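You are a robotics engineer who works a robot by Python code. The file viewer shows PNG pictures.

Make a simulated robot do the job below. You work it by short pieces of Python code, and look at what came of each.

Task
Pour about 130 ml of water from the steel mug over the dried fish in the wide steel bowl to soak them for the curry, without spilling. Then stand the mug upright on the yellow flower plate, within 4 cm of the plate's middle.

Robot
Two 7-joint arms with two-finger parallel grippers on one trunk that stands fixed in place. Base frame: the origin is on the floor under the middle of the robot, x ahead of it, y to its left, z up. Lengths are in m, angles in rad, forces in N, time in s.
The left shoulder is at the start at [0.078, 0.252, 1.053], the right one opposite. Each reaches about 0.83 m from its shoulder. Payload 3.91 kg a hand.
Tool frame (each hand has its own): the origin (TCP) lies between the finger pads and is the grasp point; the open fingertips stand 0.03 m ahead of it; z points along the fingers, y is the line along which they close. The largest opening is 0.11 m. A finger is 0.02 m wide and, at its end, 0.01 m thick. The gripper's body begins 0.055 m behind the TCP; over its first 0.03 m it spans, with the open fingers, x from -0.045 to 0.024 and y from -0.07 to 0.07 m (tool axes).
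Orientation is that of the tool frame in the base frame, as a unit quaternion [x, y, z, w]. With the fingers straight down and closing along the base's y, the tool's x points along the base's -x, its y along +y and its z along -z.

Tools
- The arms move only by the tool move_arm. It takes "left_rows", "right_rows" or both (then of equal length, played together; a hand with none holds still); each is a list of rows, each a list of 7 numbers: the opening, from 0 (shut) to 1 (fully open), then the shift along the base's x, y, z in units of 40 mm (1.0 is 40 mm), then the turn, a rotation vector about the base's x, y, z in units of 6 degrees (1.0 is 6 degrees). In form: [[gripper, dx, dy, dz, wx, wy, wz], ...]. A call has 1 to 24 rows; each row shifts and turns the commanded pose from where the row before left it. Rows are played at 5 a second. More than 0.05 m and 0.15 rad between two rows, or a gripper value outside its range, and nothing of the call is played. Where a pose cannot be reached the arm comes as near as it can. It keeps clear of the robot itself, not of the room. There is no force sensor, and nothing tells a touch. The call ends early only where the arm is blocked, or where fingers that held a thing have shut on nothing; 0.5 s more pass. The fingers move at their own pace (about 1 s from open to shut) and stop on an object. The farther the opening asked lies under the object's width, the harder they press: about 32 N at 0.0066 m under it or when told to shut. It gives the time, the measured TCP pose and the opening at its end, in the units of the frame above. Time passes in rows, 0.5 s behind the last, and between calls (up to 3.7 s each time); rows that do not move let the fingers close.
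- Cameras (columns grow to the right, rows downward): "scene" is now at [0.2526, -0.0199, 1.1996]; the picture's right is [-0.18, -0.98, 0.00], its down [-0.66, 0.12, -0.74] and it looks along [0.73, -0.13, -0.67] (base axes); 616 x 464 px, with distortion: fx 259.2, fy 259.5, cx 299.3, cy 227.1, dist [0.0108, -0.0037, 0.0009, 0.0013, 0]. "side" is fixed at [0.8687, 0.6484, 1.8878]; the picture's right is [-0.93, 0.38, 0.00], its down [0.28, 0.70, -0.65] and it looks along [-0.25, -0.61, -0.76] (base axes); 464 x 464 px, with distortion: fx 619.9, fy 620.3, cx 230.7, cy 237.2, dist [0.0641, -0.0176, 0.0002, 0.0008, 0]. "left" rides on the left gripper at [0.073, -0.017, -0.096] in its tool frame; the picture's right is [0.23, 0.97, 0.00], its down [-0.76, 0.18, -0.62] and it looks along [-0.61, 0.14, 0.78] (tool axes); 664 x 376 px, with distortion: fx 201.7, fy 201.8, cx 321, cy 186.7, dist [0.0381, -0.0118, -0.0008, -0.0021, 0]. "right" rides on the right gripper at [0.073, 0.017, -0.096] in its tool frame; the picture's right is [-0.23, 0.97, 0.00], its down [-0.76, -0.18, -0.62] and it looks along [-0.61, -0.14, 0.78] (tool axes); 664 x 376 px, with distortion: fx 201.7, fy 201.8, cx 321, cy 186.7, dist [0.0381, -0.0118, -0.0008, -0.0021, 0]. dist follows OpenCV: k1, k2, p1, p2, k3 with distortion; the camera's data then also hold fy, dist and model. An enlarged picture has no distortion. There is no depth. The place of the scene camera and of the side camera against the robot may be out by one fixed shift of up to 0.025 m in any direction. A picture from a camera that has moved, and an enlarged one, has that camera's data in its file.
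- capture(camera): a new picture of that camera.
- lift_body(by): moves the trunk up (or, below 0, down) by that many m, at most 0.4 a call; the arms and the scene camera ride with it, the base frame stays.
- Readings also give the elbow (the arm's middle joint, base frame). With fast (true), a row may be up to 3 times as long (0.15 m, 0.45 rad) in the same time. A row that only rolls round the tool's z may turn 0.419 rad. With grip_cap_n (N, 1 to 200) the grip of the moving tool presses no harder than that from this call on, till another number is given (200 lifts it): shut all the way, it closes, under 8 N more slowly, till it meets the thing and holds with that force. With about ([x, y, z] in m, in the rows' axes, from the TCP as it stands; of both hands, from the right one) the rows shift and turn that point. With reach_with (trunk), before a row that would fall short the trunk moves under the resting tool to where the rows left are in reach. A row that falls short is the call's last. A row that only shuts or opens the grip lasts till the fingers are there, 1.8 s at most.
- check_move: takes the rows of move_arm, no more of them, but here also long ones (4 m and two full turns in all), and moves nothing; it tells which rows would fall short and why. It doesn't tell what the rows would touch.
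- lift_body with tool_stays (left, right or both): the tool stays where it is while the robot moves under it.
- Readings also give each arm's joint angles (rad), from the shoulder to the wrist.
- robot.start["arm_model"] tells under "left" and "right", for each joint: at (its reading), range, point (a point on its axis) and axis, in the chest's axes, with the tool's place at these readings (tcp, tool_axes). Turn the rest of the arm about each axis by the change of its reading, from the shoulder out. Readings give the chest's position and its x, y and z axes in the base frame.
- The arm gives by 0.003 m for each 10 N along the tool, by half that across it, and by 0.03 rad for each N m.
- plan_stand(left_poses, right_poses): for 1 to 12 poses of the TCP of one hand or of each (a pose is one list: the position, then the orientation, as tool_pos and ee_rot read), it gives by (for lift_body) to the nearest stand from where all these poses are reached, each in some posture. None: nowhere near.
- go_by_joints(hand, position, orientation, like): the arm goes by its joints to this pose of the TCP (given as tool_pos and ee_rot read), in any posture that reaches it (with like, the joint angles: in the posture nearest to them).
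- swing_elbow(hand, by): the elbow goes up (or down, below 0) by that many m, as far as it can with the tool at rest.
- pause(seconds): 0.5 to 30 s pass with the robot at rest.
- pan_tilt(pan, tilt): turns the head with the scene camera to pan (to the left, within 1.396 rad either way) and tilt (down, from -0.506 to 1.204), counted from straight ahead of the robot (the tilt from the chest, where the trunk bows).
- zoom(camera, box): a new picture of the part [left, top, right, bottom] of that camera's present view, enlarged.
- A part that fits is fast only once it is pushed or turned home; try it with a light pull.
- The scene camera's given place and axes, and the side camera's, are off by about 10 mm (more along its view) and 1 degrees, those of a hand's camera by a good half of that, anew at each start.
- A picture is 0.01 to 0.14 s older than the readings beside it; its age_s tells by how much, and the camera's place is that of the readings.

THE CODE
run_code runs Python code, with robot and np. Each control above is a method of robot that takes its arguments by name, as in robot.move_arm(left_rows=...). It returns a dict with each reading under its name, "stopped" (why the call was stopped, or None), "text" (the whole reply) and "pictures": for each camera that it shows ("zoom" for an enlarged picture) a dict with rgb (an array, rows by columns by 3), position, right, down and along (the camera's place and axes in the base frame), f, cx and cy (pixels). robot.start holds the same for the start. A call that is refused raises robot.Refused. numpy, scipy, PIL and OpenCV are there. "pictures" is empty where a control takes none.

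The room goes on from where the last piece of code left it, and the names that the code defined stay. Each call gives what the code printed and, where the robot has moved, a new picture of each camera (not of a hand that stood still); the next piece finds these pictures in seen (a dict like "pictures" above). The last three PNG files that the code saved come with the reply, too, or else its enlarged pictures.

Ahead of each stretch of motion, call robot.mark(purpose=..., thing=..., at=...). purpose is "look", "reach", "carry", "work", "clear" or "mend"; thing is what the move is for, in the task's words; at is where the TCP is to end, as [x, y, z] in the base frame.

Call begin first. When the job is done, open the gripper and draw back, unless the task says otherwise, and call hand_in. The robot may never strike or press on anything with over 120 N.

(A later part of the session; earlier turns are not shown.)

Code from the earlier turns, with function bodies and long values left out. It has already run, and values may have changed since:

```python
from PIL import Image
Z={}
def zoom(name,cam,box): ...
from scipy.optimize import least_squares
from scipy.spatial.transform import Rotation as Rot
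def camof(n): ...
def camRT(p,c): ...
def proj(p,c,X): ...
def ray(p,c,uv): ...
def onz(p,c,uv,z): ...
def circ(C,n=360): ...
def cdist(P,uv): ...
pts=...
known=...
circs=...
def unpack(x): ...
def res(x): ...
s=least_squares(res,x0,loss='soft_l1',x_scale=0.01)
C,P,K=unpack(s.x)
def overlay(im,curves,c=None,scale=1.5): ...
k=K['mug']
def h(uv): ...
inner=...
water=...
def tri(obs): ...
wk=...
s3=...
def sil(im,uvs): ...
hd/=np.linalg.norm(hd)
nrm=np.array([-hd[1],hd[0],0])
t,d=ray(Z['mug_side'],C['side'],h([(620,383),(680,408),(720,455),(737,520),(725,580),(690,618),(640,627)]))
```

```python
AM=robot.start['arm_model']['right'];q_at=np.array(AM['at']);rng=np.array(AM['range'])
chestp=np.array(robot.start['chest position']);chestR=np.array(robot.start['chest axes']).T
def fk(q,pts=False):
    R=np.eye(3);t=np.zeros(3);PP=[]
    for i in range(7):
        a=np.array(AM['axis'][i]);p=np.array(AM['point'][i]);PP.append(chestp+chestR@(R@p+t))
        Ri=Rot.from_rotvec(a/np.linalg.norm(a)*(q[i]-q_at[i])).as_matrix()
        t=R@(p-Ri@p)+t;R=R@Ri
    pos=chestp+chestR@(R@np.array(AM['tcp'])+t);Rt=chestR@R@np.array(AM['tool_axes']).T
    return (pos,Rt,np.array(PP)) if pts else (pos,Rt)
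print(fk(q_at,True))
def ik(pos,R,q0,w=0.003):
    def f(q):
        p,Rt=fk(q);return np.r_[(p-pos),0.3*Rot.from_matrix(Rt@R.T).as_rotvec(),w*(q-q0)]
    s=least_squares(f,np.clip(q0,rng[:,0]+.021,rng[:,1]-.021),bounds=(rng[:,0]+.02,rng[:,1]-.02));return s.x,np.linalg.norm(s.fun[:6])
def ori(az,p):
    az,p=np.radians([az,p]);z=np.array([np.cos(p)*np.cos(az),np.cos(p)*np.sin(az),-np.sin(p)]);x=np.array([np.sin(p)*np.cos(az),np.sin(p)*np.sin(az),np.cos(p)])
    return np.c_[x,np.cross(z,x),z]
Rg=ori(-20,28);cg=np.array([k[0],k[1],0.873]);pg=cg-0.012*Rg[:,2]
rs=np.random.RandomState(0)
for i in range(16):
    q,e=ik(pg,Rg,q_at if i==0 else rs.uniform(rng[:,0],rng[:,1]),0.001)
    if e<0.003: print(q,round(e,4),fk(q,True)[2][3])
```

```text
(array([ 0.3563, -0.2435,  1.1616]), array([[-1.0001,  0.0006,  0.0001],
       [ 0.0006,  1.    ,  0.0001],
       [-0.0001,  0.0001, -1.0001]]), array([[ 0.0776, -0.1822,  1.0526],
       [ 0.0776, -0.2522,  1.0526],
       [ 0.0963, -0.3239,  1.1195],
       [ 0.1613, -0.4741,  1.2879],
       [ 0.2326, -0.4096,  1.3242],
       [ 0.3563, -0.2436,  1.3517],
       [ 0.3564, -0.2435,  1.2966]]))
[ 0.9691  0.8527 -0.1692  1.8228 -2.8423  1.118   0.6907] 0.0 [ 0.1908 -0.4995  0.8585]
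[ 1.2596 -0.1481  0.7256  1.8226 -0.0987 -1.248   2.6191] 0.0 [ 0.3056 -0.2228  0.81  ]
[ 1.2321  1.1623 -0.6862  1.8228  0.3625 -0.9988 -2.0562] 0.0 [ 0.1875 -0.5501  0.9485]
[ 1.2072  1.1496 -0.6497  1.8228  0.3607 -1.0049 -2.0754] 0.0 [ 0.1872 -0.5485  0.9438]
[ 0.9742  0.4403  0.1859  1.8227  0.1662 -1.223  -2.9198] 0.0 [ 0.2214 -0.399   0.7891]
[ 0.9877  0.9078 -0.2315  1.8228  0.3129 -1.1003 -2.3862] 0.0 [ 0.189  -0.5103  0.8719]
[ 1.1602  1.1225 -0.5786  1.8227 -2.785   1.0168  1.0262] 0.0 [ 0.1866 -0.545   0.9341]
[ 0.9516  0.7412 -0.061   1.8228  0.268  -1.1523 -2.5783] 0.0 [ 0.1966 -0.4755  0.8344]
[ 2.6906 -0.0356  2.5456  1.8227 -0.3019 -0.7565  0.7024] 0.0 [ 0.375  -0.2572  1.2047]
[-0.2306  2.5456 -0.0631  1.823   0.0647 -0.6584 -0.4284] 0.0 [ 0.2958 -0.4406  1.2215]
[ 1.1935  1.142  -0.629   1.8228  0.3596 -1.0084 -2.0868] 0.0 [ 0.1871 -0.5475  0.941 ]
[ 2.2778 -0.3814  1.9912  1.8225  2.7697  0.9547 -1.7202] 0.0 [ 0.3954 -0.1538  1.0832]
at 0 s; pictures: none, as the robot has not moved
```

```python
RIMZ=k[2];BOWL=K['bowl'].copy();PLATE=K['plate'].copy()
def Rz(a): return Rot.from_euler('z',a,degrees=True).as_matrix()
def rows_from(poses,p0,R0,g):
    rows=[]
    for i,(p,R) in enumerate(poses):
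        gi=g[i] if hasattr(g,'__len__') else g
        rows.append([float(gi)]+((p-p0)/0.04).tolist()+(np.degrees(Rot.from_matrix(R@R0.T).as_rotvec())/6).tolist());p0,R0=p,R
    return rows
p_start=np.array(robot.start['right_tool_pos']);R_start=Rot.from_quat(robot.start['right_ee_rot']).as_matrix()
GAZ,GP=-20,28
rimc=np.array(k[:3])
def pourpose(az,side,th,lip,rimc=rimc,pg=pg,Rg=Rg):
    # az: hand azimuth, side +1 pours to the left
    Y=Rz(az-GAZ);d=np.array([np.cos(np.radians(az+90*side)),np.sin(np.radians(az+90*side)),0])
    T=Rot.from_rotvec(np.cross([0,0,1],d)*np.radians(th)).as_matrix()
    return np.array(lip)+T@(Y@(pg-rimc)-0.041*d),T@Y@Rg
ppre=pg-0.11*Rg[:,2]
for yaw in (160,-200):
  for side,az in ((1,-10),(1,10),(-1,10)):
    d=np.array([np.cos(np.radians(az+90*side)),np.sin(np.radians(az+90*side)),0])
    poses=[(p_start+(ppre-p_start)*s_,ori(180+yaw*s_,90+(GP-90)*s_)) for s_ in np.linspace(0,1,9)[1:]]
    poses+=[(pg,Rg),(pg+[0,0,0.09],Rg)]
    L=lambda z:np.r_[BOWL[:2],z]-0.015*d
    poses+=[pourpose(az,side,th,L(z)) for th,z in((0,0.99),(25,0.97),(46,0.945),(72,0.92),(40,0.96),(0,0.99))]
    Y=Rz(30-GAZ);pp=np.r_[PLATE[:2],RIMZ+0.005]+Y@(pg-rimc)
    poses+=[(pp+[0,0,0.06],Y@Rg),(pp,Y@Rg)]
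    print('====',yaw,side,az);print(robot.check_move(right_rows=rows_from(poses,p_start,R_start,1))['text'][:500])
    q=q_at
    for i,(p,R) in enumerate(poses):
        q,e=ik(p,R,q,0.01)
        if i in(3,7,8,10,13,17):print(i,np.round(q,2),round(e,4),fk(q,True)[2][3])
```

```text
==== 160 1 -10
right hand would fall short: row 3, 4, 5, 6, 7, 8, 9, 10, 11, 12, 13, 14, 15, 16, 17, 18 (row 3: joint 6, 7 at its end (1 is at the shoulder); short by 0.031 m and 0.244 rad; another posture of the arm reaches the last pose; with reach_with the robot looks for a place from which the rows are in reach)
3 [-0.36  2.35  1.24  2.21 -1.25  1.99 -2.98] 0.1308 [ 0.288  -0.4694  1.1948]
7 [-0.15  2.55 -0.03  2.36 -2.84  1.31 -2.98] 0.2267 [ 0.2824 -0.4399  1.2382]
8 [-0.31  2.55 -0.02  1.91 -2.84  0.91 -2.98] 0.2339 [ 0.3084 -0.4396  1.2051]
10 [-0.09  2.55  0.34  2.14 -2.84  0.76 -2.98] 0.3082 [ 0.273  -0.4308  1.2564]
13 [-0.58  2.55  0.04  2.39 -2.84  1.99 -2.98] 0.6165 [ 0.3416 -0.4382  1.1385]
17 [-0.09  2.55  0.73  2.27 -2.84  0.43 -2.98] 0.4661 [ 0.2715 -0.4226  1.2647]
==== 160 1 10
right hand would fall short: row 3, 4, 5, 6, 7, 8, 9, 10, 11, 12, 13, 14, 15, 16, 17, 18 (row 3: joint 6, 7 at its end (1 is at the shoulder); short by 0.031 m and 0.244 rad; another posture of the arm reaches the last pose; with reach_with the robot looks for a place from which the rows are in reach)
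3 [-0.36  2.35  1.24  2.21 -1.25  1.99 -2.98] 0.1308 [ 0.288  -0.4694  1.1948]
7 [-0.15  2.55 -0.03  2.36 -2.84  1.31 -2.98] 0.2267 [ 0.2824 -0.4399  1.2382]
8 [-0.31  2.55 -0.02  1.91 -2.84  0.91 -2.98] 0.2339 [ 0.3084 -0.4396  1.2051]
10 [-0.02  2.55  0.36  2.07 -2.84  0.5  -2.98] 0.3505 [ 0.2581 -0.4303  1.2702]
13 [-0.57  2.55  0.05  2.26 -2.84  1.99 -2.98] 0.644 [ 0.3416 -0.4378  1.1391]
17 [-0.09  2.55  0.73  2.27 -2.84  0.43 -2.98] 0.4661 [ 0.2715 -0.4226  1.2647]
==== 160 -1 10
right hand would fall short: row 3, 4, 5, 6, 7, 8, 9, 10, 11, 12, 13, 14, 15, 16, 17, 18 (row 3: joint 6, 7 at its end (1 is at the shoulder); short by 0.031 m and 0.244 rad; another posture of the arm reaches the last pose; with reach_with the robot looks for a place from which the rows are in reach)
3 [-0.36  2.35  1.24  2.21 -1.25  1.99 -2.98] 0.1308 [ 0.288  -0.4694  1.1948]
7 [-0.15  2.55 -0.03  2.36 -2.84  1.31 -2.98] 0.2267 [ 0.2824 -0.4399  1.2382]
8 [-0.31  2.55 -0.02  1.91 -2.84  0.91 -2.98] 0.2339 [ 0.3084 -0.4396  1.2051]
10 [-0.01  2.55  0.48  2.2  -2.84  0.56 -2.98] 0.3598 [ 0.2553 -0.4276  1.2746]
13 [-0.46  2.55  0.86  1.76 -2.84  0.32 -2.98] 0.1115 [ 0.3351 -0.4203  1.1833]
17 [-0.09  2.55  0.73  2.27 -2.84  0.43 -2.98] 0.4661 [ 0.2715 -0.4226  1.2647]
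==== -200 1 -10
right hand would fall short: row 17 (row 17: the arm would meet the other arm; short by 0.01 m and 0.017 rad; another posture of the arm reaches the last pose; with reach_with the robot looks for a place from which the rows are in reach)
3 [ 0.37  2.05  0.34  1.86 -0.62  1.25 -1.07] 0.0003 [ 0.1382 -0.543   1.2055]
7 [ 0.11  2.55 -0.21  2.23  0.1  -0.79 -0.5 ] 0.0007 [ 0.2253 -0.4442  1.2826]
8 [-0.23  2.54 -0.06  1.82  0.07 -0.66 -0.45] 0.0003 [ 0.2942 -0.4432  1.2206]
10 [-0.63  2.55  1.06  1.73  0.65 -1.08 -1.43] 0.0027 [ 0.3538 -0.4175  1.1422]
13 [-1.13  2.55  1.54  1.73  0.04 -1.68 -2.74] 0.049 [ 0.367  -0.4143  1.0127]
17 [-1.13  2.55  1.51  1.83  0.44 -0.62 -1.94] 0.1574 [ 0.3669 -0.4143  1.0118]
==== -200 1 10
right hand would fall short: row 17 (row 17: the arm would meet the other arm; short by 0.029 m and 0.035 rad; another posture of the arm reaches the last pose; with reach_with the robot looks for a place from which the rows are in reach)
3 [ 0.37  2.05  0.34  1.86 -0.62  1.25 -1.07] 0.0003 [ 0.1382 -0.543   1.2055]
7 [ 0.11  2.55 -0.21  2.23  0.1  -0.79 -0.5 ] 0.0007 [ 0.2253 -0.4442  1.2826]
8 [-0.23  2.54 -0.06  1.82  0.07 -0.66 -0.45] 0.0003 [ 0.2942 -0.4432  1.2206]
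10 [-0.47  2.55  0.77  1.66  0.59 -0.53 -1.44] 0.002 [ 0.3363 -0.4219  1.1787]
13 [-1.03  2.55  1.39  1.67  0.06 -1.34 -2.69] 0.0032 [ 0.3692 -0.4147  1.0389]
17 [-1.13  2.55  1.51  1.83  0.44 -0.62 -1.94] 0.1574 [ 0.3669 -0.4143  1.0118]
==== -200 -1 10
every row is in reach
3 [ 0.37  2.05  0.34  1.86 -0.62  1.25 -1.07] 0.0003 [ 0.1382 -0.543   1.2055]
7 [ 0.11  2.55 -0.21  2.23  0.1  -0.79 -0.5 ] 0.0007 [ 0.2253 -0.4442  1.2826]
8 [-0.23  2.54 -0.06  1.82  0.07 -0.66 -0.45] 0.0003 [ 0.2942 -0.4432  1.2206]
10 [-0.93  2.55  1.46  1.73  0.58 -0.97 -1.81] 0.0162 [ 0.3692 -0.4144  1.0694]
13 [-1.13  2.43  1.55  1.64  0.07 -0.3  -0.42] 0.0027 [ 0.3469 -0.4465  1.0155]
17 [-1.13  2.55  1.51  1.83  0.44 -0.62 -1.94] 0.1574 [ 0.3669 -0.4143  1.0118]
at 0 s; pictures: scene, side
```

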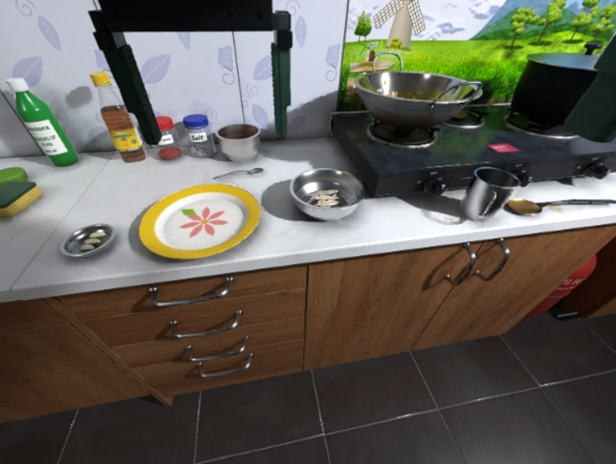

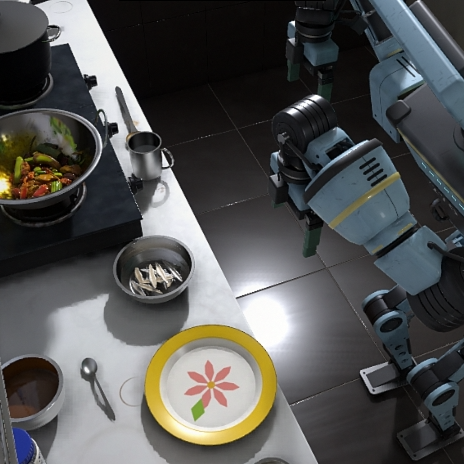

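```python
rng0=rng.copy()
def ik_el(pos,R,q0,ez):
    def f(q):
        p,Rt,PP=fk(q,True);return np.r_[(p-pos),0.3*Rot.from_matrix(Rt@R.T).as_rotvec(),0.2*(PP[3][2]-ez)]
    s=least_squares(f,q0);return s.x,np.linalg.norm(s.fun[:6])
for GP in (15,28):
  Rg=ori(GAZ,GP);pg=cg-0.014*Rg[:,2]
  for ez in (0.86,0.95,1.05):
    for az in (-15,10):
      d=np.array([np.cos(np.radians(az+90)),np.sin(np.radians(az+90)),0]);L=lambda z:np.r_[BOWL[:2],z]-0.012*d
      Y=Rz(30-GAZ);pp=np.r_[PLATE[:2],RIMZ+0.005]+Y@(pg-rimc)
      seq=[('pre',(pg-0.11*Rg[:,2],Rg)),('grasp',(pg,Rg))]+[('th%d'%th,pourpose(az,1,th,L(z),rimc,pg,Rg)) for th,z in((0,.99),(46,.945),(72,.92),(0,.99))]+[('plate',(pp,Y@Rg))]
      q=np.array([1.0,0.9,-0.23,1.82,0.31,-1.1,-2.38]);print('== GP',GP,'ez',ez,'az',az)
      for n,(p,R) in seq:
        q,e=ik_el(p,R,q,ez)
        if n in('th46','th72') or az==-15 and n!='th0':print(n,np.round(q,2),round(e,3),fk(q,True)[2][3])
```

```text
== GP 15 ez 0.86 az -15
pre [ 0.5   0.96  0.05  2.28  0.01 -1.1  -2.15] 0.0 [ 0.0941 -0.5248  0.86  ]
grasp [ 0.86  0.91 -0.23  1.86  0.01 -0.89 -2.18] 0.0 [ 0.165  -0.5109  0.86  ]
th46 [ 1.44  0.34 -0.78  1.71 -0.42 -1.48 -2.91] 0.0 [ 0.335  -0.3433  0.86  ]
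th72 [ 1.45  0.32 -0.86  1.65 -0.56 -1.49 -3.26] 0.0 [ 0.338  -0.3343  0.86  ]
plate [ 1.48 -0.01 -0.97  1.34  0.02 -0.74 -2.43] 0.0 [ 0.3492 -0.2242  0.86  ]
== GP 15 ez 0.86 az 10
th46 [ 1.37  0.49 -0.65  1.74 -0.04 -1.   -3.14] 0.0 [ 0.3108 -0.3943  0.86  ]
th72 [ 1.38  0.5  -0.75  1.73 -0.25 -0.99 -3.39] 0.0 [ 0.3113 -0.3934  0.86  ]
== GP 15 ez 0.95 az -15
pre [ 0.55  1.28 -0.17  2.28 -0.03 -1.1  -1.76] 0.0 [ 0.1045 -0.5691  0.95  ]
grasp [ 1.18  1.2  -0.79  1.86 -0.03 -0.9  -1.72] 0.0 [ 0.1753 -0.5548  0.95  ]
th46 [ 1.77  0.53 -1.26  1.71 -0.13 -1.59 -2.54] 0.0 [ 0.3619 -0.3946  0.95  ]
th72 [ 1.78  0.48 -1.34  1.65 -0.24 -1.64 -2.91] 0.0 [ 0.3692 -0.379   0.95  ]
plate [ 1.82  0.12 -1.49  1.34  0.04 -0.72 -1.83] 0.0 [ 0.3955 -0.2608  0.95  ]
== GP 15 ez 0.95 az 10
th46 [ 1.71  0.71 -1.18  1.73  0.01 -1.   -2.69] 0.0 [ 0.3277 -0.4486  0.95  ]
th72 [ 1.73  0.68 -1.27  1.73 -0.17 -1.07 -2.97] 0.0 [ 0.3343 -0.4399  0.95  ]
== GP 15 ez 1.05 az -15
pre [ 2.42  1.48 -2.22  2.28 -0.07 -1.12 -1.36] 0.0 [ 0.134  -0.5815  1.05  ]
grasp [ 2.24  1.26 -2.08  1.86 -0.07 -0.91 -1.25] 0.0 [ 0.2065 -0.5604  1.05  ]
th46 [ 2.16  0.54 -1.78  1.71  0.17 -1.58 -2.18] 0.0 [ 0.3778 -0.3988  1.05  ]
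th72 [ 2.16  0.47 -1.86  1.65  0.11 -1.66 -2.55] 0.0 [ 0.3879 -0.376   1.05  ]
plate [ 2.17  0.05 -2.    1.34  0.06 -0.7  -1.24] 0.0 [ 0.4116 -0.2425  1.05  ]
== GP 15 ez 1.05 az 10
th46 [ 2.16  0.74 -1.79  1.73  0.06 -0.99 -2.26] 0.0 [ 0.3427 -0.4555  1.05  ]
th72 [ 2.17  0.68 -1.87  1.73 -0.08 -1.11 -2.56] 0.0 [ 0.3538 -0.4401  1.05  ]
== GP 28 ez 0.86 az -15
pre [ 0.76  0.91  0.07  2.24  0.36 -1.39 -2.4 ] 0.0 [ 0.144  -0.5171  0.86  ]
grasp [ 0.97  0.86 -0.17  1.83  0.3  -1.12 -2.44] 0.0 [ 0.1898 -0.5012  0.86  ]
th46 [ 1.45  0.15 -0.64  1.58 -0.51 -1.64 -3.05] 0.0 [ 0.3487 -0.2852  0.86  ]
th72 [ 1.46  0.14 -0.75  1.48 -0.71 -1.63 -3.32] 0.0 [ 0.3495 -0.2774  0.86  ]
plate [ 1.44 -0.17 -0.71  1.29  0.15 -1.   -2.81] 0.0 [ 0.3403 -0.1776  0.86  ]
== GP 28 ez 0.86 az 10
th46 [ 1.42  0.35 -0.59  1.68 -0.09 -1.29 -3.24] 0.0 [ 0.3327 -0.3495  0.86  ]
th72 [ 1.43  0.37 -0.76  1.66 -0.36 -1.25 -3.4 ] 0.0 [ 0.3311 -0.3537  0.86  ]
== GP 28 ez 0.95 az -15
pre [ 0.79  1.24 -0.15  2.24  0.42 -1.26 -2.06] 0.0 [ 0.1303 -0.5658  0.95  ]
grasp [ 1.23  1.17 -0.69  1.83  0.36 -1.   -2.05] 0.0 [ 0.1865 -0.551   0.95  ]
th46 [ 1.78  0.4  -1.16  1.58 -0.05 -1.76 -2.64] 0.0 [ 0.3776 -0.3575  0.95  ]
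th72 [ 1.8   0.34 -1.29  1.48 -0.22 -1.82 -2.95] 0.0 [ 0.3845 -0.3354  0.95  ]
plate [ 1.81  0.06 -1.32  1.29  0.42 -0.86 -2.25] 0.0 [ 0.3955 -0.2445  0.95  ]
== GP 28 ez 0.95 az 10
th46 [ 1.74  0.6  -1.11  1.68  0.13 -1.28 -2.82] 0.0 [ 0.3493 -0.4174  0.95  ]
th72 [ 1.76  0.56 -1.26  1.66 -0.14 -1.35 -3.02] 0.0 [ 0.3563 -0.4052  0.95  ]
== GP 28 ez 1.05 az -15
pre [ 2.17  1.49 -1.71  2.24  0.43 -1.11 -1.72] 0.0 [ 0.1334 -0.5816  1.05  ]
grasp [ 2.2   1.27 -1.89  1.83  0.37 -0.87 -1.63] 0.0 [ 0.2029 -0.5619  1.05  ]
th46 [ 2.15  0.45 -1.68  1.58  0.35 -1.71 -2.27] 0.0 [ 0.3896 -0.3716  1.05  ]
th72 [ 2.16  0.34 -1.82  1.48  0.25 -1.81 -2.57] 0.0 [ 0.4008 -0.337   1.05  ]
plate [ 2.16  0.06 -1.85  1.29  0.55 -0.68 -1.76] 0.0 [ 0.4116 -0.2431  1.05  ]
== GP 28 ez 1.05 az 10
th46 [ 2.15  0.66 -1.68  1.68  0.3  -1.2  -2.45] 0.0 [ 0.3591 -0.4321  1.05  ]
th72 [ 2.16  0.57 -1.82  1.66  0.09 -1.36 -2.65] 0.0 [ 0.3732 -0.408   1.05  ]
at 0 s; pictures: none, as the robot has not moved
```

```python
GAZ,GP=-22,22
Rg=ori(GAZ,GP);cg=np.array([k[0],k[1],0.873]);pg=cg-0.015*Rg[:,2];ppre=pg-0.10*Rg[:,2]
for ez in (0.9,0.97,1.03):
    qpre,e=ik_el(ppre,Rg,np.array([1.0,0.9,-0.23,1.82,0.31,-1.1,-2.38]),ez);print(qpre,e)
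    for s_ in np.linspace(0,1,9):
        p,R,PP=fk(q_at+(qpre-q_at)*s_,True);u=(ppre-p_start)/np.linalg.norm(ppre-p_start);w=p-p_start
        print('  ',p,R[:,2],round(np.linalg.norm(w-(w@u)*u),3),PP[3])
# water model
Hin=0.089
def rin(dep): return np.interp(dep,[0,0.04,0.06,0.08,Hin],[0.0374,0.0373,0.0369,0.0358,0.0335])
def vol(th,head=0):
    dep=np.linspace(0,Hin,900);r=rin(dep);t=np.radians(th)
    a=0.0374-(dep*np.cos(t)+head)/np.sin(t);c=np.clip(a/r,-1,1)
    return (r*r*(np.arccos(c)-c*np.sqrt(1-c*c))).mean()*Hin*1e6
def vup(d0):
    dep=np.linspace(d0,Hin,500);return (np.pi*rin(dep)**2).mean()*(Hin-d0)*1e6
V0=vup(0.0387);print(V0)
for th in range(40,78,2):print(th,round(vol(th),1),round(V0-vol(th),1),round(V0-vol(th,0.002),1))
```

```text
[ 0.7034  1.0863 -0.1039  2.2406  0.1923 -1.2475 -2.0897] 5.7570773372937825e-09
   [ 0.3563 -0.2435  1.1616] [ 0.0001  0.0001 -1.0001] 0.002 [ 0.1613 -0.4741  1.2879]
   [ 0.3847 -0.2253  1.1563] [ 0.1084  0.4383 -0.8923] 0.032 [ 0.1436 -0.5117  1.2524]
   [ 0.421  -0.2224  1.1744] [ 0.2785  0.7491 -0.6012] 0.066 [ 0.1283 -0.5425  1.21  ]
   [ 0.4625 -0.2479  1.1994] [ 0.4874  0.844  -0.2238] 0.107 [ 0.1165 -0.5655  1.162 ]
   [ 0.5037 -0.3023  1.2088] [0.699  0.7073 0.106 ] 0.147 [ 0.109  -0.5799  1.11  ]
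   [ 0.5381 -0.3713  1.1838] [0.8737 0.4048 0.27  ] 0.168 [ 0.1063 -0.5851  1.0559]
   [ 0.5592 -0.4319  1.1182] [0.9754 0.0569 0.2132] 0.152 [ 0.1087 -0.581   1.0016]
   [ 0.5611 -0.462   1.0216] [ 0.9759 -0.216  -0.0342] 0.094 [ 0.1159 -0.5676  0.949 ]
   [ 0.5399 -0.451   0.9161] [ 0.8597 -0.3474 -0.3746] 0.0 [ 0.1277 -0.5452  0.9   ]
[ 0.8652  1.3174 -0.3928  2.2406  0.2036 -1.1971 -1.8243] 4.543028694049698e-11
   [ 0.3563 -0.2435  1.1616] [ 0.0001  0.0001 -1.0001] 0.002 [ 0.1613 -0.4741  1.2879]
   [ 0.385  -0.2271  1.1522] [ 0.1012  0.4042 -0.9091] 0.031 [ 0.1417 -0.506   1.2602]
   [ 0.4224 -0.224   1.1632] [ 0.271   0.701  -0.6597] 0.064 [ 0.1252 -0.5334  1.2266]
   [ 0.4656 -0.2457  1.1806] [ 0.4851  0.8099 -0.3298] 0.101 [ 0.1128 -0.5556  1.1881]
   [ 0.5085 -0.2933  1.1855] [ 0.7042  0.7094 -0.0322] 0.135 [ 0.1054 -0.5718  1.1459]
   [ 0.5439 -0.3557  1.1611] [0.8845 0.4484 0.1291] 0.152 [ 0.1035 -0.5817  1.1014]
   [ 0.5645 -0.4135  1.1012] [0.987  0.1248 0.1017] 0.137 [ 0.1073 -0.585   1.0562]
   [ 0.5643 -0.4483  1.0133] [ 0.9827 -0.16   -0.0936] 0.084 [ 0.1167 -0.5815  1.0119]
   [ 0.5399 -0.451   0.9161] [ 0.8597 -0.3474 -0.3746] 0.0 [ 0.1313 -0.5715  0.97  ]
[ 1.6899  1.4564 -1.3187  2.2406  0.2019 -1.155  -1.6034] 5.751812834195528e-11
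   [ 0.3563 -0.2435  1.1616] [ 0.0001  0.0001 -1.0001] 0.002 [ 0.1613 -0.4741  1.2879]
   [ 0.3843 -0.2454  1.1548] [ 0.1334  0.3676 -0.9204] 0.02 [ 0.1225 -0.5038  1.2678]
   [ 0.4214 -0.2604  1.1637] [ 0.3453  0.6366 -0.6896] 0.052 [ 0.0915 -0.5302  1.2374]
   [ 0.4621 -0.2957  1.1756] [ 0.5804  0.7227 -0.3753] 0.093 [ 0.071  -0.5522  1.1995]
   [ 0.5004 -0.3479  1.1722] [ 0.7856  0.6117 -0.0931] 0.128 [ 0.0626 -0.569   1.1577]
   [ 0.5322 -0.4025  1.1398] [0.9293 0.3658 0.0515] 0.142 [ 0.0668 -0.5801  1.1161]
   [ 0.5532 -0.442   1.077 ] [0.9964 0.0842 0.0177] 0.123 [ 0.0828 -0.5853  1.0787]
   [ 0.5575 -0.4565  0.996 ] [ 0.9752 -0.1578 -0.1555] 0.071 [ 0.1084 -0.5849  1.0491]
   [ 0.5399 -0.451   0.9161] [ 0.8597 -0.3474 -0.3746] 0.0 [ 0.1409 -0.5795  1.03  ]
209.13146685012413
40 241.4 -32.3 -43.6
42 231.6 -22.4 -34.0
44 221.1 -12.0 -23.9
46 210.0 -0.9 -13.2
48 198.2 10.9 -1.8
50 185.7 23.4 10.3
52 172.4 36.7 23.2
54 158.8 50.3 36.8
56 145.3 63.8 50.4
58 132.2 77.0 63.8
60 119.4 89.7 76.9
62 107.1 102.0 89.5
64 95.3 113.8 101.7
66 84.1 125.1 113.4
68 73.3 135.8 124.5
70 63.2 146.0 135.2
72 53.6 155.6 145.3
74 44.5 164.6 154.8
76 36.1 173.1 163.8
at 0 s; pictures: none, as the robot has not moved
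```

```python
qpre,e=ik_el(ppre,Rg,np.array([1.0,0.9,-0.23,1.82,0.31,-1.1,-2.38]),1.0);print(qpre)
robot.mark(purpose='reach',thing='steel mug',at=pg.tolist())
r=robot.go_by_joints(hand='right',position=ppre.tolist(),orientation=Rot.from_matrix(Rg).as_quat().tolist(),like=qpre.tolist())
print(r['text'])
```

```text
[ 1.104   1.4018 -0.6825  2.2406  0.204  -1.176  -1.714 ]
time: 4.8
left_tool_pos: [0.509, 0.0231, 1.1118]
left_ee_rot: [0.0, 1.0, 0.001, 0.002]
left_grip_width: 0.11
left_joint angles: [2.456, 0.148, -1.237, 1.29, 1.784, -2.009, 1.241]
left_elbow: [0.395, 0.2723, 1.1621]
right_tool_pos: [0.54, -0.4502, 0.9147]
right_ee_rot: [0.813, -0.159, 0.55, 0.105]
right_grip_width: 0.11
right_joint angles: [1.075, 1.4, -0.656, 2.241, 0.199, -1.173, -1.712]
right_elbow: [0.134, -0.5775, 1.0004]
trunk travel left (down, up): [-0.315, 0.199]
chest position: [0.0607, -0.0002, 1.0636]
chest axes: [[0.8406, 0.0, -0.5416], [0.0, 1.0, 0.0], [0.5416, 0.0, 0.8406]]
head pan, tilt: [-0.176, 0.738]
at 5 s; pictures: scene, right, side
```

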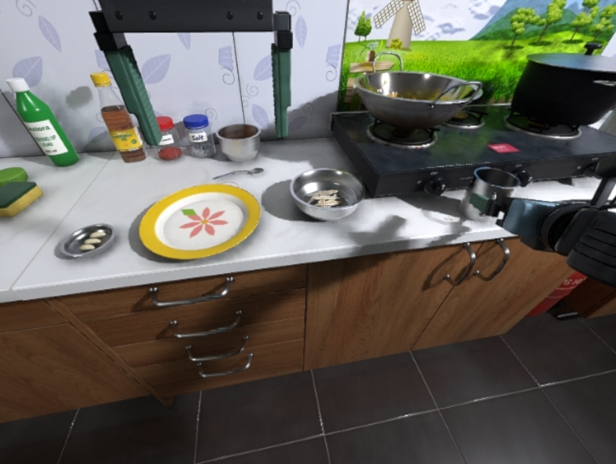

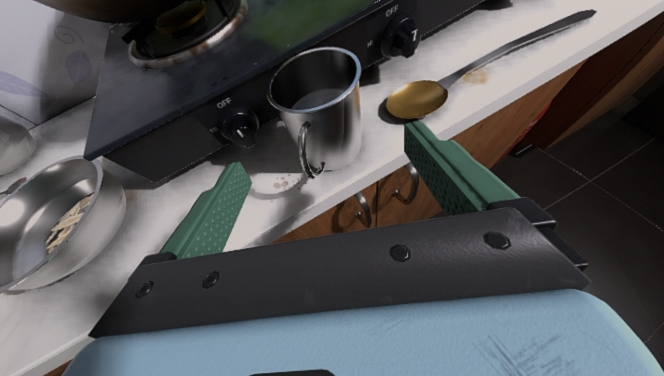

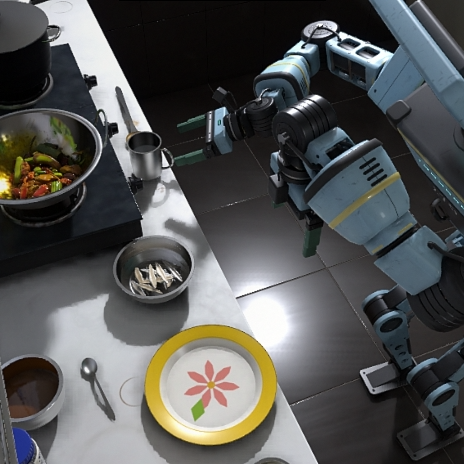

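```python
zoom('pre_right','right',[215,35,475,200])
zoom('prem_right','right',[250,40,385,120])
zoom('pre_side','side',[115,70,275,200])
cur=r
def toolpose(r): return np.array(r['right_tool_pos']),Rot.from_quat(r['right_ee_rot']).as_matrix()
pt,Rt=toolpose(r)
tips=np.array([pt+Rt@[x,y,0.03] for x in(-.01,.01) for y in(-.055,.055)])
Image.fromarray(overlay('pre_right',[circ(k,60),np.array([P['A'],P['B']]),tips],scale=2)).save('a.png')
Image.fromarray(overlay('prem_right',[circ(k,60),circ([k[0],k[1],k[2]-.0387,.0373],60)],scale=2)).save('b.png')
Image.fromarray(overlay('pre_side',[circ(k,60),tips],scale=2)).save('c.png')
```

```text
pre_right (377, 664, 3) 468.9 276.9 345.6
prem_right (377, 664, 3) 974.1 347.6 695.2
pre_side (464, 464, 3) 1801.1 335.3 527.5
at 5 s; pictures: a.png, b.png, c.png
```

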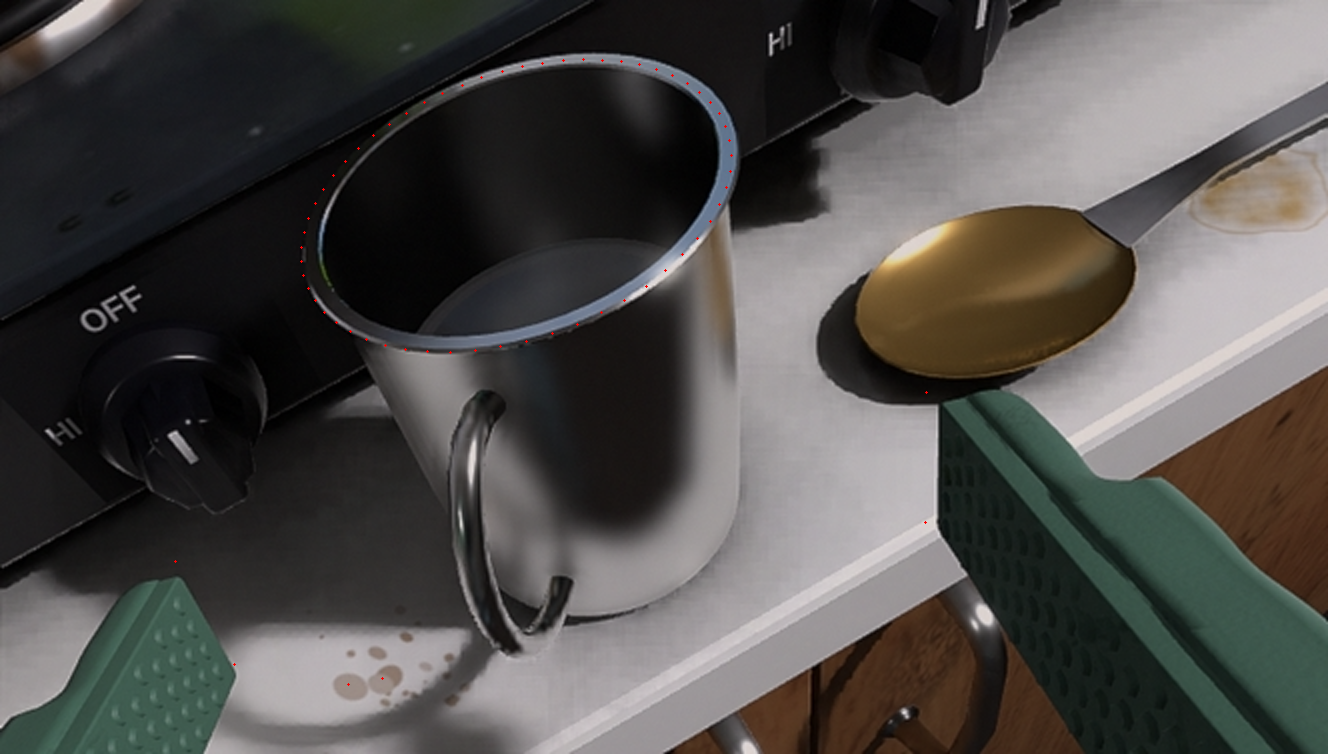

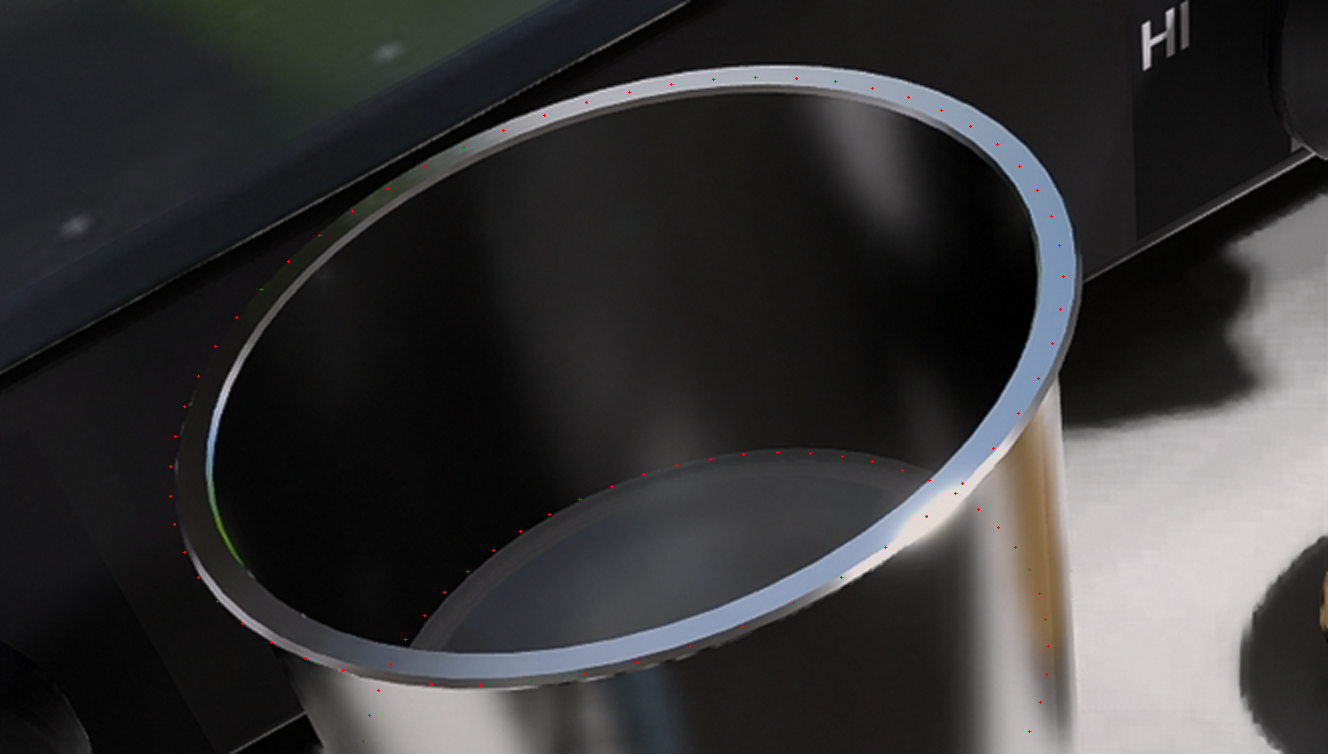

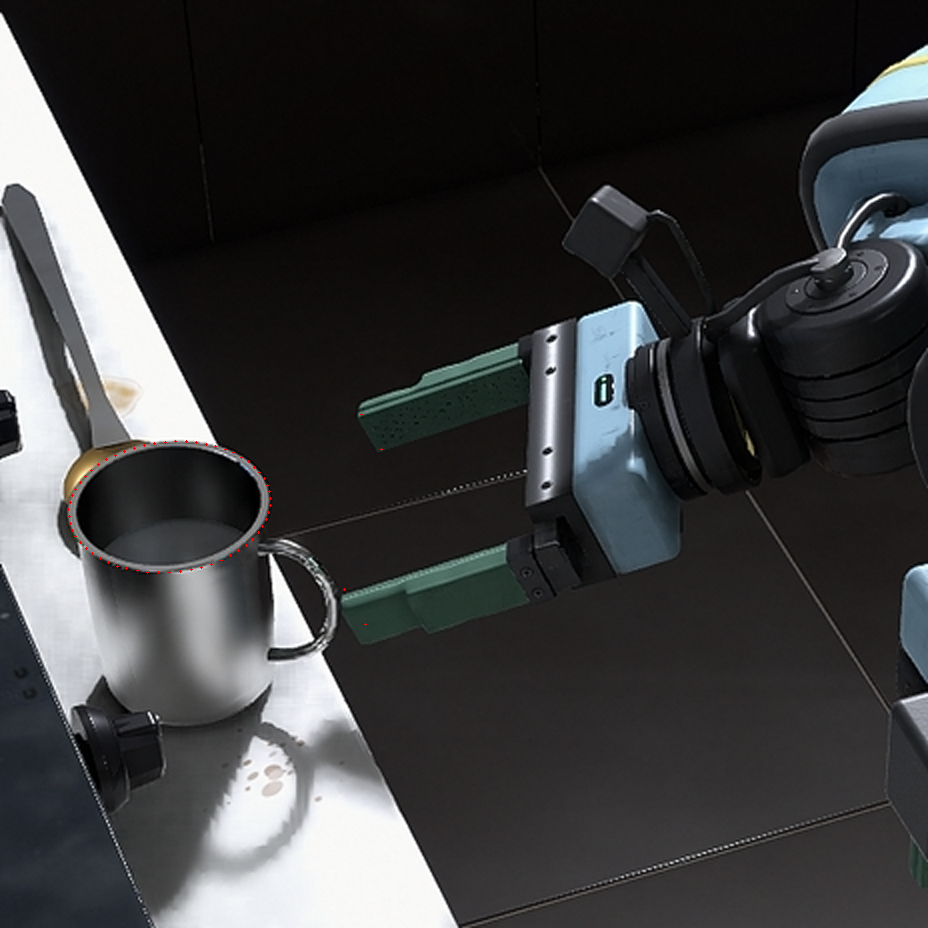

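```python
pts['A']['pre_right']=tuple(h((386,680)));pts['B']['pre_right']=tuple(h((350,686)))
circs['mug']['prem_right']=h([(176,470),(300,247),(500,125),(770,65),(960,104),(1075,260),(1020,415),(800,594),(500,679),(300,648),(200,565)]).tolist()
known+=[('pre_right',tuple(h((941,402))),pt+Rt@[.01,.055,.03]),('pre_right',tuple(h((938,530))),pt+Rt@[-.01,.055,.03]),('pre_right',tuple(h((180,576))),pt+Rt@[.01,-.055,.03]),('pre_right',tuple(h((236,675))),pt+Rt@[-.01,-.055,.03]),
('pre_side',tuple(h((360,415))),pt+Rt@[.01,.055,.03]),('pre_side',tuple(h((379,450))),pt+Rt@[-.01,.055,.03])]
s=least_squares(res,s.x,loss='soft_l1',x_scale=0.01);C,P,K=unpack(s.x);k=K['mug']
print(C,K,P['A'],P['fc']);print(np.abs(s.fun).max())
X=onz(Z['prem_right'],C['right'],h([(206,470),(330,245),(510,139),(770,86),(940,120),(1042,270),(990,415),(780,579),(500,654),(320,622)]),k[2]);print(np.linalg.norm(X[:,:2]-k[:2],axis=1))
water['prem_right']=h([(412,645),(500,548),(640,475),(790,448),(930,468)])
for im,uv in water.items():
    s2=least_squares(lambda z:cdist(proj(Z[im],C[camof(im)],circ([k[0],k[1],z[0],0.0374])),uv),[0.86]);print(im,s2.x,k[2]-s2.x,s2.fun)
sil('pre_right',h([(365,357),(400,425),(445,505),(730,230),(736,350),(739,470)]))
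rimc=np.array(k[:3]);RIMZ=k[2];BOWL=K['bowl'].copy();PLATE=K['plate'].copy()
cg=np.array([k[0],k[1],0.874]);pg=cg-0.015*Rg[:,2];print(pg)
for side,az in ((1,-15),(1,0),(1,15),(-1,10)):
    d=np.array([np.cos(np.radians(az+90*side)),np.sin(np.radians(az+90*side)),0])
    poses=[(pg,Rg),(pg+[0,0,0.08],Rg)]
    L=lambda z:np.r_[BOWL[:2],z]-0.015*d
    poses+=[pourpose(az,side,th,L(z),rimc,pg,Rg) for th,z in((0,0.99),(25,0.97),(46,0.945),(66,0.925),(76,0.92),(40,0.96),(0,0.99))]
    Y=Rz(30-GAZ);pp=np.r_[PLATE[:2],RIMZ+0.005]+Y@(pg-rimc)
    poses+=[(pp+[0,0,0.04],Y@Rg),(pp,Y@Rg),(pp-0.1*(Y@Rg)[:,2],Y@Rg)]
    print('====',side,az);print(robot.check_move(right_rows=rows_from(poses,ppre,Rg,.7))['text'][:500])
```

```text
{'scene': array([-0.0078,  0.0128,  0.0038,  0.0059,  0.0014, -0.01  ]), 'side': array([-0.0041,  0.0075,  0.0173,  0.006 , -0.003 , -0.004 ]), 'left': array([ 0.0034, -0.0034, -0.0034,  0.0098,  0.0095,  0.0064]), 'right': array([-0.0009,  0.0004,  0.007 , -0.005 , -0.0018,  0.0093])} {'mug': array([ 0.6384, -0.491 ,  0.9095,  0.0409]), 'bowl': array([ 0.7208, -0.159 ,  0.8673,  0.0833]), 'plate': array([0.6988, 0.1147, 0.8393, 0.1208])} [ 0.6239 -0.4194  0.8175] [0.6989 0.115  0.8216]
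2.0189457501691237
[0.0378 0.0378 0.0375 0.0378 0.0383 0.0382 0.0382 0.0378 0.0381 0.0379]
mug_side [0.8712] [0.0382] [-1.0095  0.3059 -0.6894  0.4974  0.9684]
mug_right [0.8702] [0.0393] [ 0.0769 -0.222  -0.2655  0.52  ]
prem_right [0.8702] [0.0392] [-2.4415 -0.4394 -0.1295  0.4351  2.3845]
pre_right z 0.8911 r 0.0380
pre_right z 0.8719 r 0.0379
pre_right z 0.8437 r 0.0369
pre_right z 0.8933 r 0.0388
pre_right z 0.8640 r 0.0384
pre_right z 0.8251 r 0.0371
[ 0.6255 -0.4858  0.8796]
==== 1 -15
every row is in reach
==== 1 0
every row is in reach
==== 1 15
every row is in reach
==== -1 10
every row is in reach
at 5 s; pictures: scene, side
```

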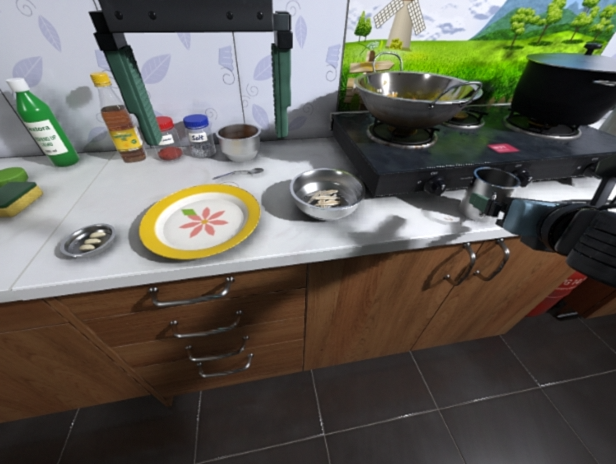

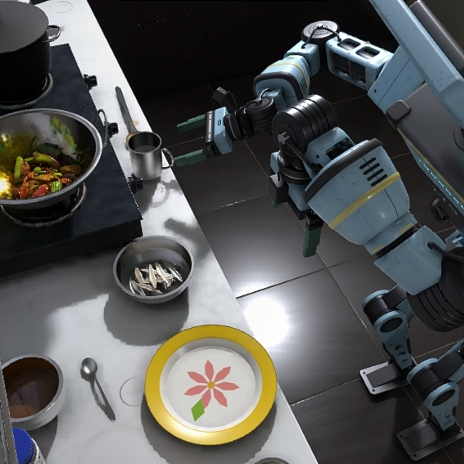

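```python
def ease(s_): return s_*s_*(3-2*s_)
pg=cg-0.016*Rg[:,2]
pt,Rt=toolpose(cur)
poses=[(pt+(pg-pt)*ease(s_),Rg) for s_ in np.linspace(0,1,9)[1:]]
rows=rows_from(poses,pt,Rg,0.88)+[[0.88,0,0,0,0,0,0],[0,0,0,0,0,0,0]]
robot.mark(purpose='reach',thing='steel mug',at=pg.tolist())
cur=robot.move_arm(right_rows=rows);print(cur['text']);print(pg,Rot.from_matrix(Rg).as_quat())
zoom('g_right','right',[190,50,510,260])
zoom('g_side','side',[115,100,225,210])
```

```text
time: 7.7
left_tool_pos: [0.509, 0.0231, 1.1119]
left_ee_rot: [0.0, 1.0, 0.001, 0.002]
left_grip_width: 0.11
left_joint angles: [2.456, 0.148, -1.236, 1.29, 1.784, -2.011, 1.241]
left_elbow: [0.395, 0.2723, 1.1621]
right_tool_pos: [0.626, -0.4869, 0.88]
right_ee_rot: [0.814, -0.158, 0.549, 0.105]
right_grip_width: 0.0749
right_joint angles: [1.18, 1.169, -0.691, 1.862, 0.178, -0.99, -1.906]
right_elbow: [0.1838, -0.552, 0.9446]
right joints allow a turn about the tool's z of: [5.236, -1.222]
trunk travel left (down, up): [-0.315, 0.199]
chest position: [0.0608, -0.0002, 1.0636]
chest axes: [[0.8406, 0.0, -0.5416], [0.0, 1.0, 0.0], [0.5416, 0.0, 0.8406]]
head pan, tilt: [-0.176, 0.738]
[ 0.6247 -0.4855  0.88  ] [ 0.8138 -0.1582  0.5489  0.1067]
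g_right (377, 664, 3) 366.4 280.3 244.1
g_side (464, 464, 3) 2620.9 488.0 578.3
at 8 s; pictures: scene, right, side, 041_zoom.png, 042_zoom.png
```

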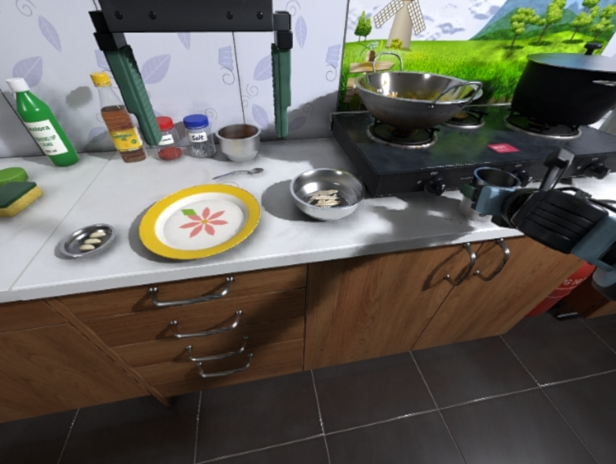

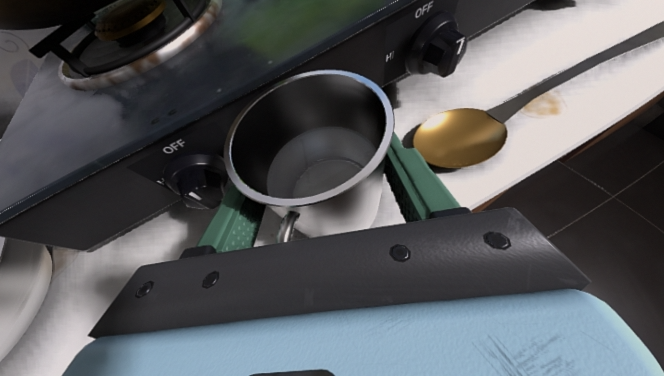

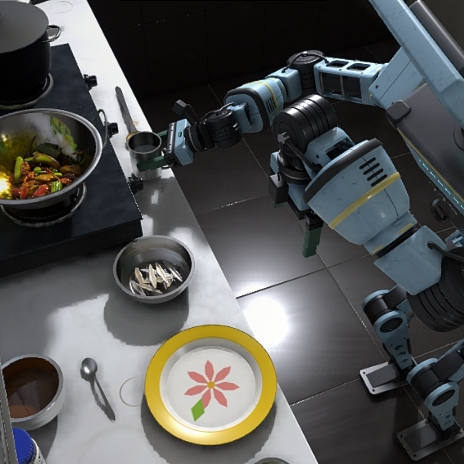

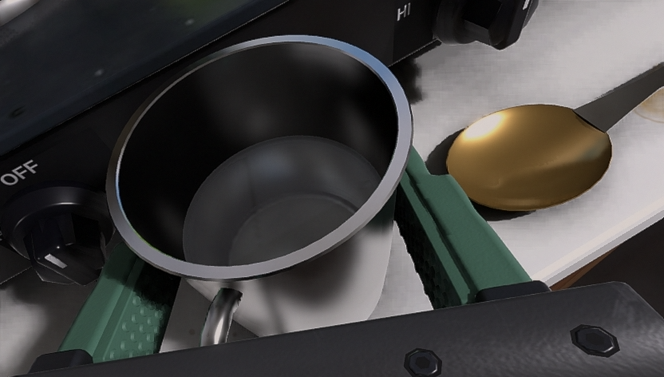

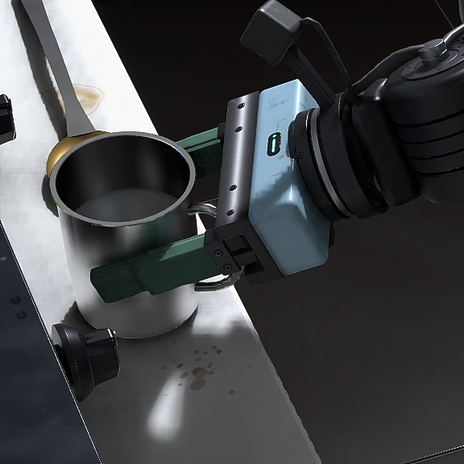

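```python
p_gr,R_gr=toolpose(cur)
def zavg(name,cam,box,n=3):
    ps=[robot.zoom(camera=cam,box=box)['pictures']['zoom'] for _ in range(n)]
    p=dict(ps[-1]);p['rgb']=np.mean([q['rgb'].astype(float) for q in ps],0).round().astype(np.uint8);Z[name]=p;return p
def gam(I,g=0.55): return (255*(I/255.)**g).astype(np.uint8)
MB=[190,62,440,214]
zavg('gm_right','right',MB)
I=overlay('gm_right',[circ(k,60),circ([k[0],k[1],k[2]-.039,.0376],60),circ([k[0],k[1],k[2]-.089,.0335],60)],scale=2)
Image.fromarray(gam(I)).save('a.png')
```

```text
at 8 s; pictures: a.png
```

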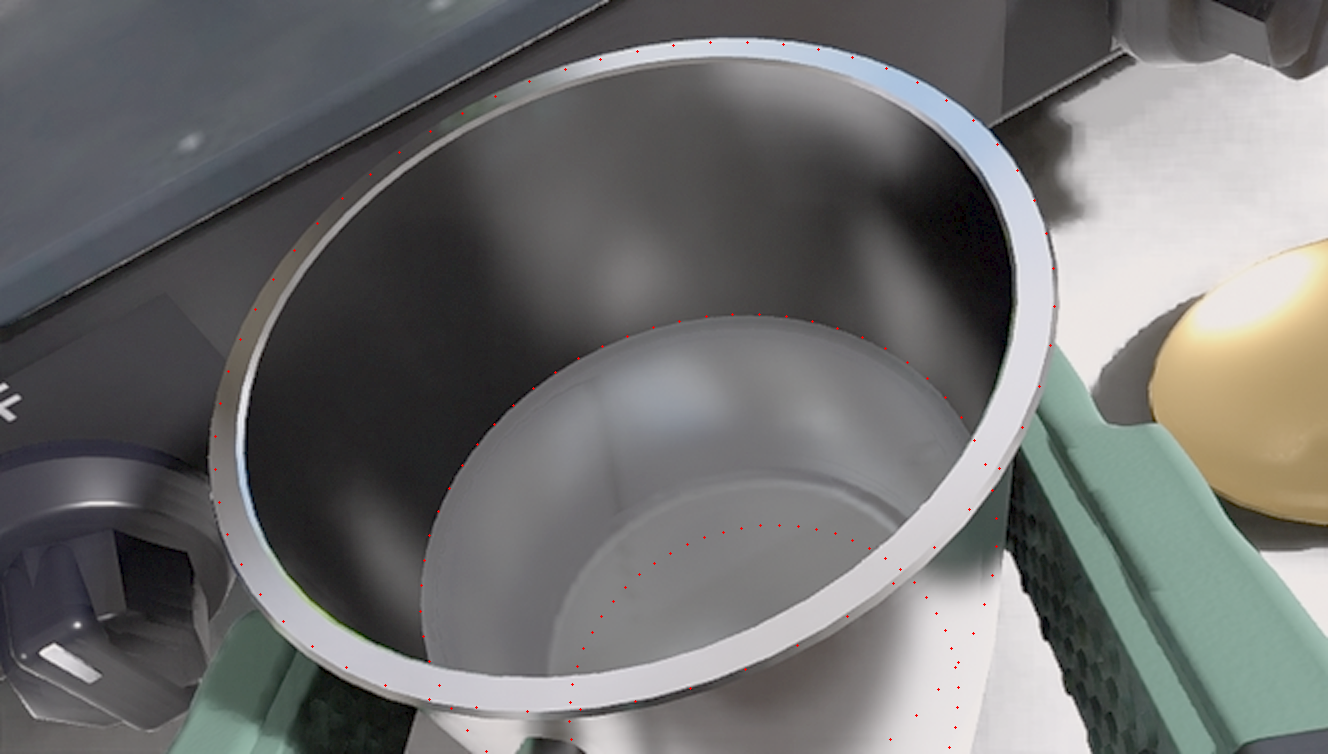

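```python
rim_in=h([(236,440),(290,275),(420,150),(570,80),(740,56),(880,92),(985,180),(1017,300),(985,420),(900,531),(760,625),(560,677),(400,654),(285,573)])
s2=least_squares(lambda q:cdist(proj(Z['gm_right'],C['right'],circ([q[0],q[1],k[2],q[2]])),rim_in),[k[0],k[1],.0376]);print('rim in',s2.x,s2.fun);rimfit=s2.x.copy()
wl=h([(427,655),(422,590),(450,487),(520,400),(620,340),(740,315),(840,331),(920,376),(970,432)])
s2=least_squares(lambda q:cdist(proj(Z['gm_right'],C['right'],circ([rimfit[0],rimfit[1],q[0],q[1]])),wl),[.87,.0376]);print('water',k[2]-s2.x[0],s2.x,s2.fun)
rimc=np.array([rimfit[0],rimfit[1],k[2]])
rim_t=R_gr.T@(rimc-p_gr);ax_t=R_gr.T@[0,0,1.];print(rim_t,ax_t)
def box(x,y,z,n=8): return np.array(np.meshgrid(np.linspace(*x,n),np.linspace(*y,2*n),np.linspace(*z,n))).reshape(3,-1).T
mugpts=np.vstack([circ([rimc[0],rimc[1],k[2]-d_,r_],48) for d_,r_ in [(0,.041)]+[(d_,.0385) for d_ in np.arange(.005,.08,.005)]+[(.085,.037),(.092,.0355)]])
mug_t=(mugpts-p_gr)@R_gr
hand_t=np.vstack([box((-.011,.011),(.038,.054),(-.055,.03)),box((-.011,.011),(-.054,-.038),(-.055,.03)),box((-.045,.024),(-.07,.07),(-.11,-.055)),box((-.05,.05),(-.05,.05),(-.24,-.11))])
def clear(p,R):
    o=[]
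    for T in (mug_t,hand_t):
        X=p+T@R.T
        db=np.hypot(np.linalg.norm(X[:,:2]-BOWL[:2],axis=1)-BOWL[3],X[:,2]-BOWL[2]).min()
        ds=np.linalg.norm(np.maximum(0,np.c_[0.709-X[:,0],X[:,1]+0.264,X[:,2]-0.897]),axis=1).min()
        dk=(np.linalg.norm(X-[0.69,-0.408,0.858],axis=1)-0.027).min()
        o+=[db,ds,dk,X[:,2].min()]
    return np.round(o,3)
for az in (-10,0):
  d=np.array([np.cos(np.radians(az+90)),np.sin(np.radians(az+90)),0])
  for th,z in((0,.985),(20,.968),(38,.948),(46,.938),(56,.927),(68,.916),(74,.912)):
    p,R=pourpose(az,1,th,np.r_[BOWL[:2],z]-0.012*d,rimc,p_gr,R_gr);print(az,th,p,clear(p,R))
print('fish',onz(Z['bowl_side'],C['side'],[(123,280),(190,348),(365,280),(265,176),(143,216),(235,270)],0.828))
```

```text
rim in [ 0.6388 -0.4909  0.0382] [ 0.478   1.4107  0.6086 -0.0423  0.4205 -1.4184 -0.4797 -0.0003  0.5579  0.595   0.3303  0.336  -0.6423 -1.3996]
water 0.039791895599996074 [0.8697 0.0378] [-0.281  -1.0835 -0.2336  0.0414  0.0661  0.5614  0.0725 -0.1991  1.0639]
[ 0.0323 -0.0011  0.0013] [ 0.927  -0.0025 -0.3751]
-10 0 [ 0.6983 -0.21    0.9555] [0.026 0.016 0.139 0.893 0.067 0.037 0.135 0.934]
-10 20 [ 0.697  -0.2174  0.9547] [0.025 0.005 0.117 0.883 0.044 0.05  0.135 0.911]
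-10 38 [ 0.6967 -0.219   0.9507] [0.015 0.003 0.111 0.879 0.024 0.059 0.144 0.891]
-10 46 [ 0.6969 -0.2182  0.9478] [0.011 0.    0.112 0.878 0.016 0.053 0.15  0.883]
-10 56 [ 0.6973 -0.2158  0.9454] [0.015 0.    0.117 0.88  0.011 0.048 0.158 0.876]
-10 68 [ 0.6982 -0.2109  0.944 ] [0.022 0.    0.125 0.887 0.008 0.044 0.168 0.871]
-10 74 [ 0.6987 -0.2078  0.9443] [0.026 0.    0.125 0.892 0.009 0.042 0.167 0.871]
0 0 [ 0.7075 -0.2131  0.9555] [0.026 0.015 0.14  0.893 0.067 0.037 0.128 0.934]
0 20 [ 0.7075 -0.2206  0.9547] [0.025 0.007 0.118 0.883 0.044 0.05  0.133 0.911]
0 38 [ 0.7075 -0.2223  0.9507] [0.015 0.005 0.111 0.879 0.024 0.06  0.147 0.891]
0 46 [ 0.7075 -0.2214  0.9478] [0.011 0.004 0.112 0.878 0.016 0.054 0.153 0.883]
0 56 [ 0.7075 -0.219   0.9454] [0.015 0.002 0.116 0.88  0.011 0.049 0.162 0.876]
0 68 [ 0.7075 -0.2141  0.944 ] [0.022 0.002 0.123 0.887 0.008 0.045 0.17  0.871]
0 74 [ 0.7075 -0.2109  0.9443] [0.026 0.002 0.124 0.892 0.009 0.043 0.169 0.871]
fish [[ 0.7719 -0.1677  0.828 ]
 [ 0.755  -0.1211  0.828 ]
 [ 0.6724 -0.128   0.828 ]
 [ 0.6956 -0.2011  0.828 ]
 [ 0.7537 -0.1993  0.828 ]
 [ 0.7242 -0.1546  0.828 ]]
at 8 s; pictures: none, as the robot has not moved
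```

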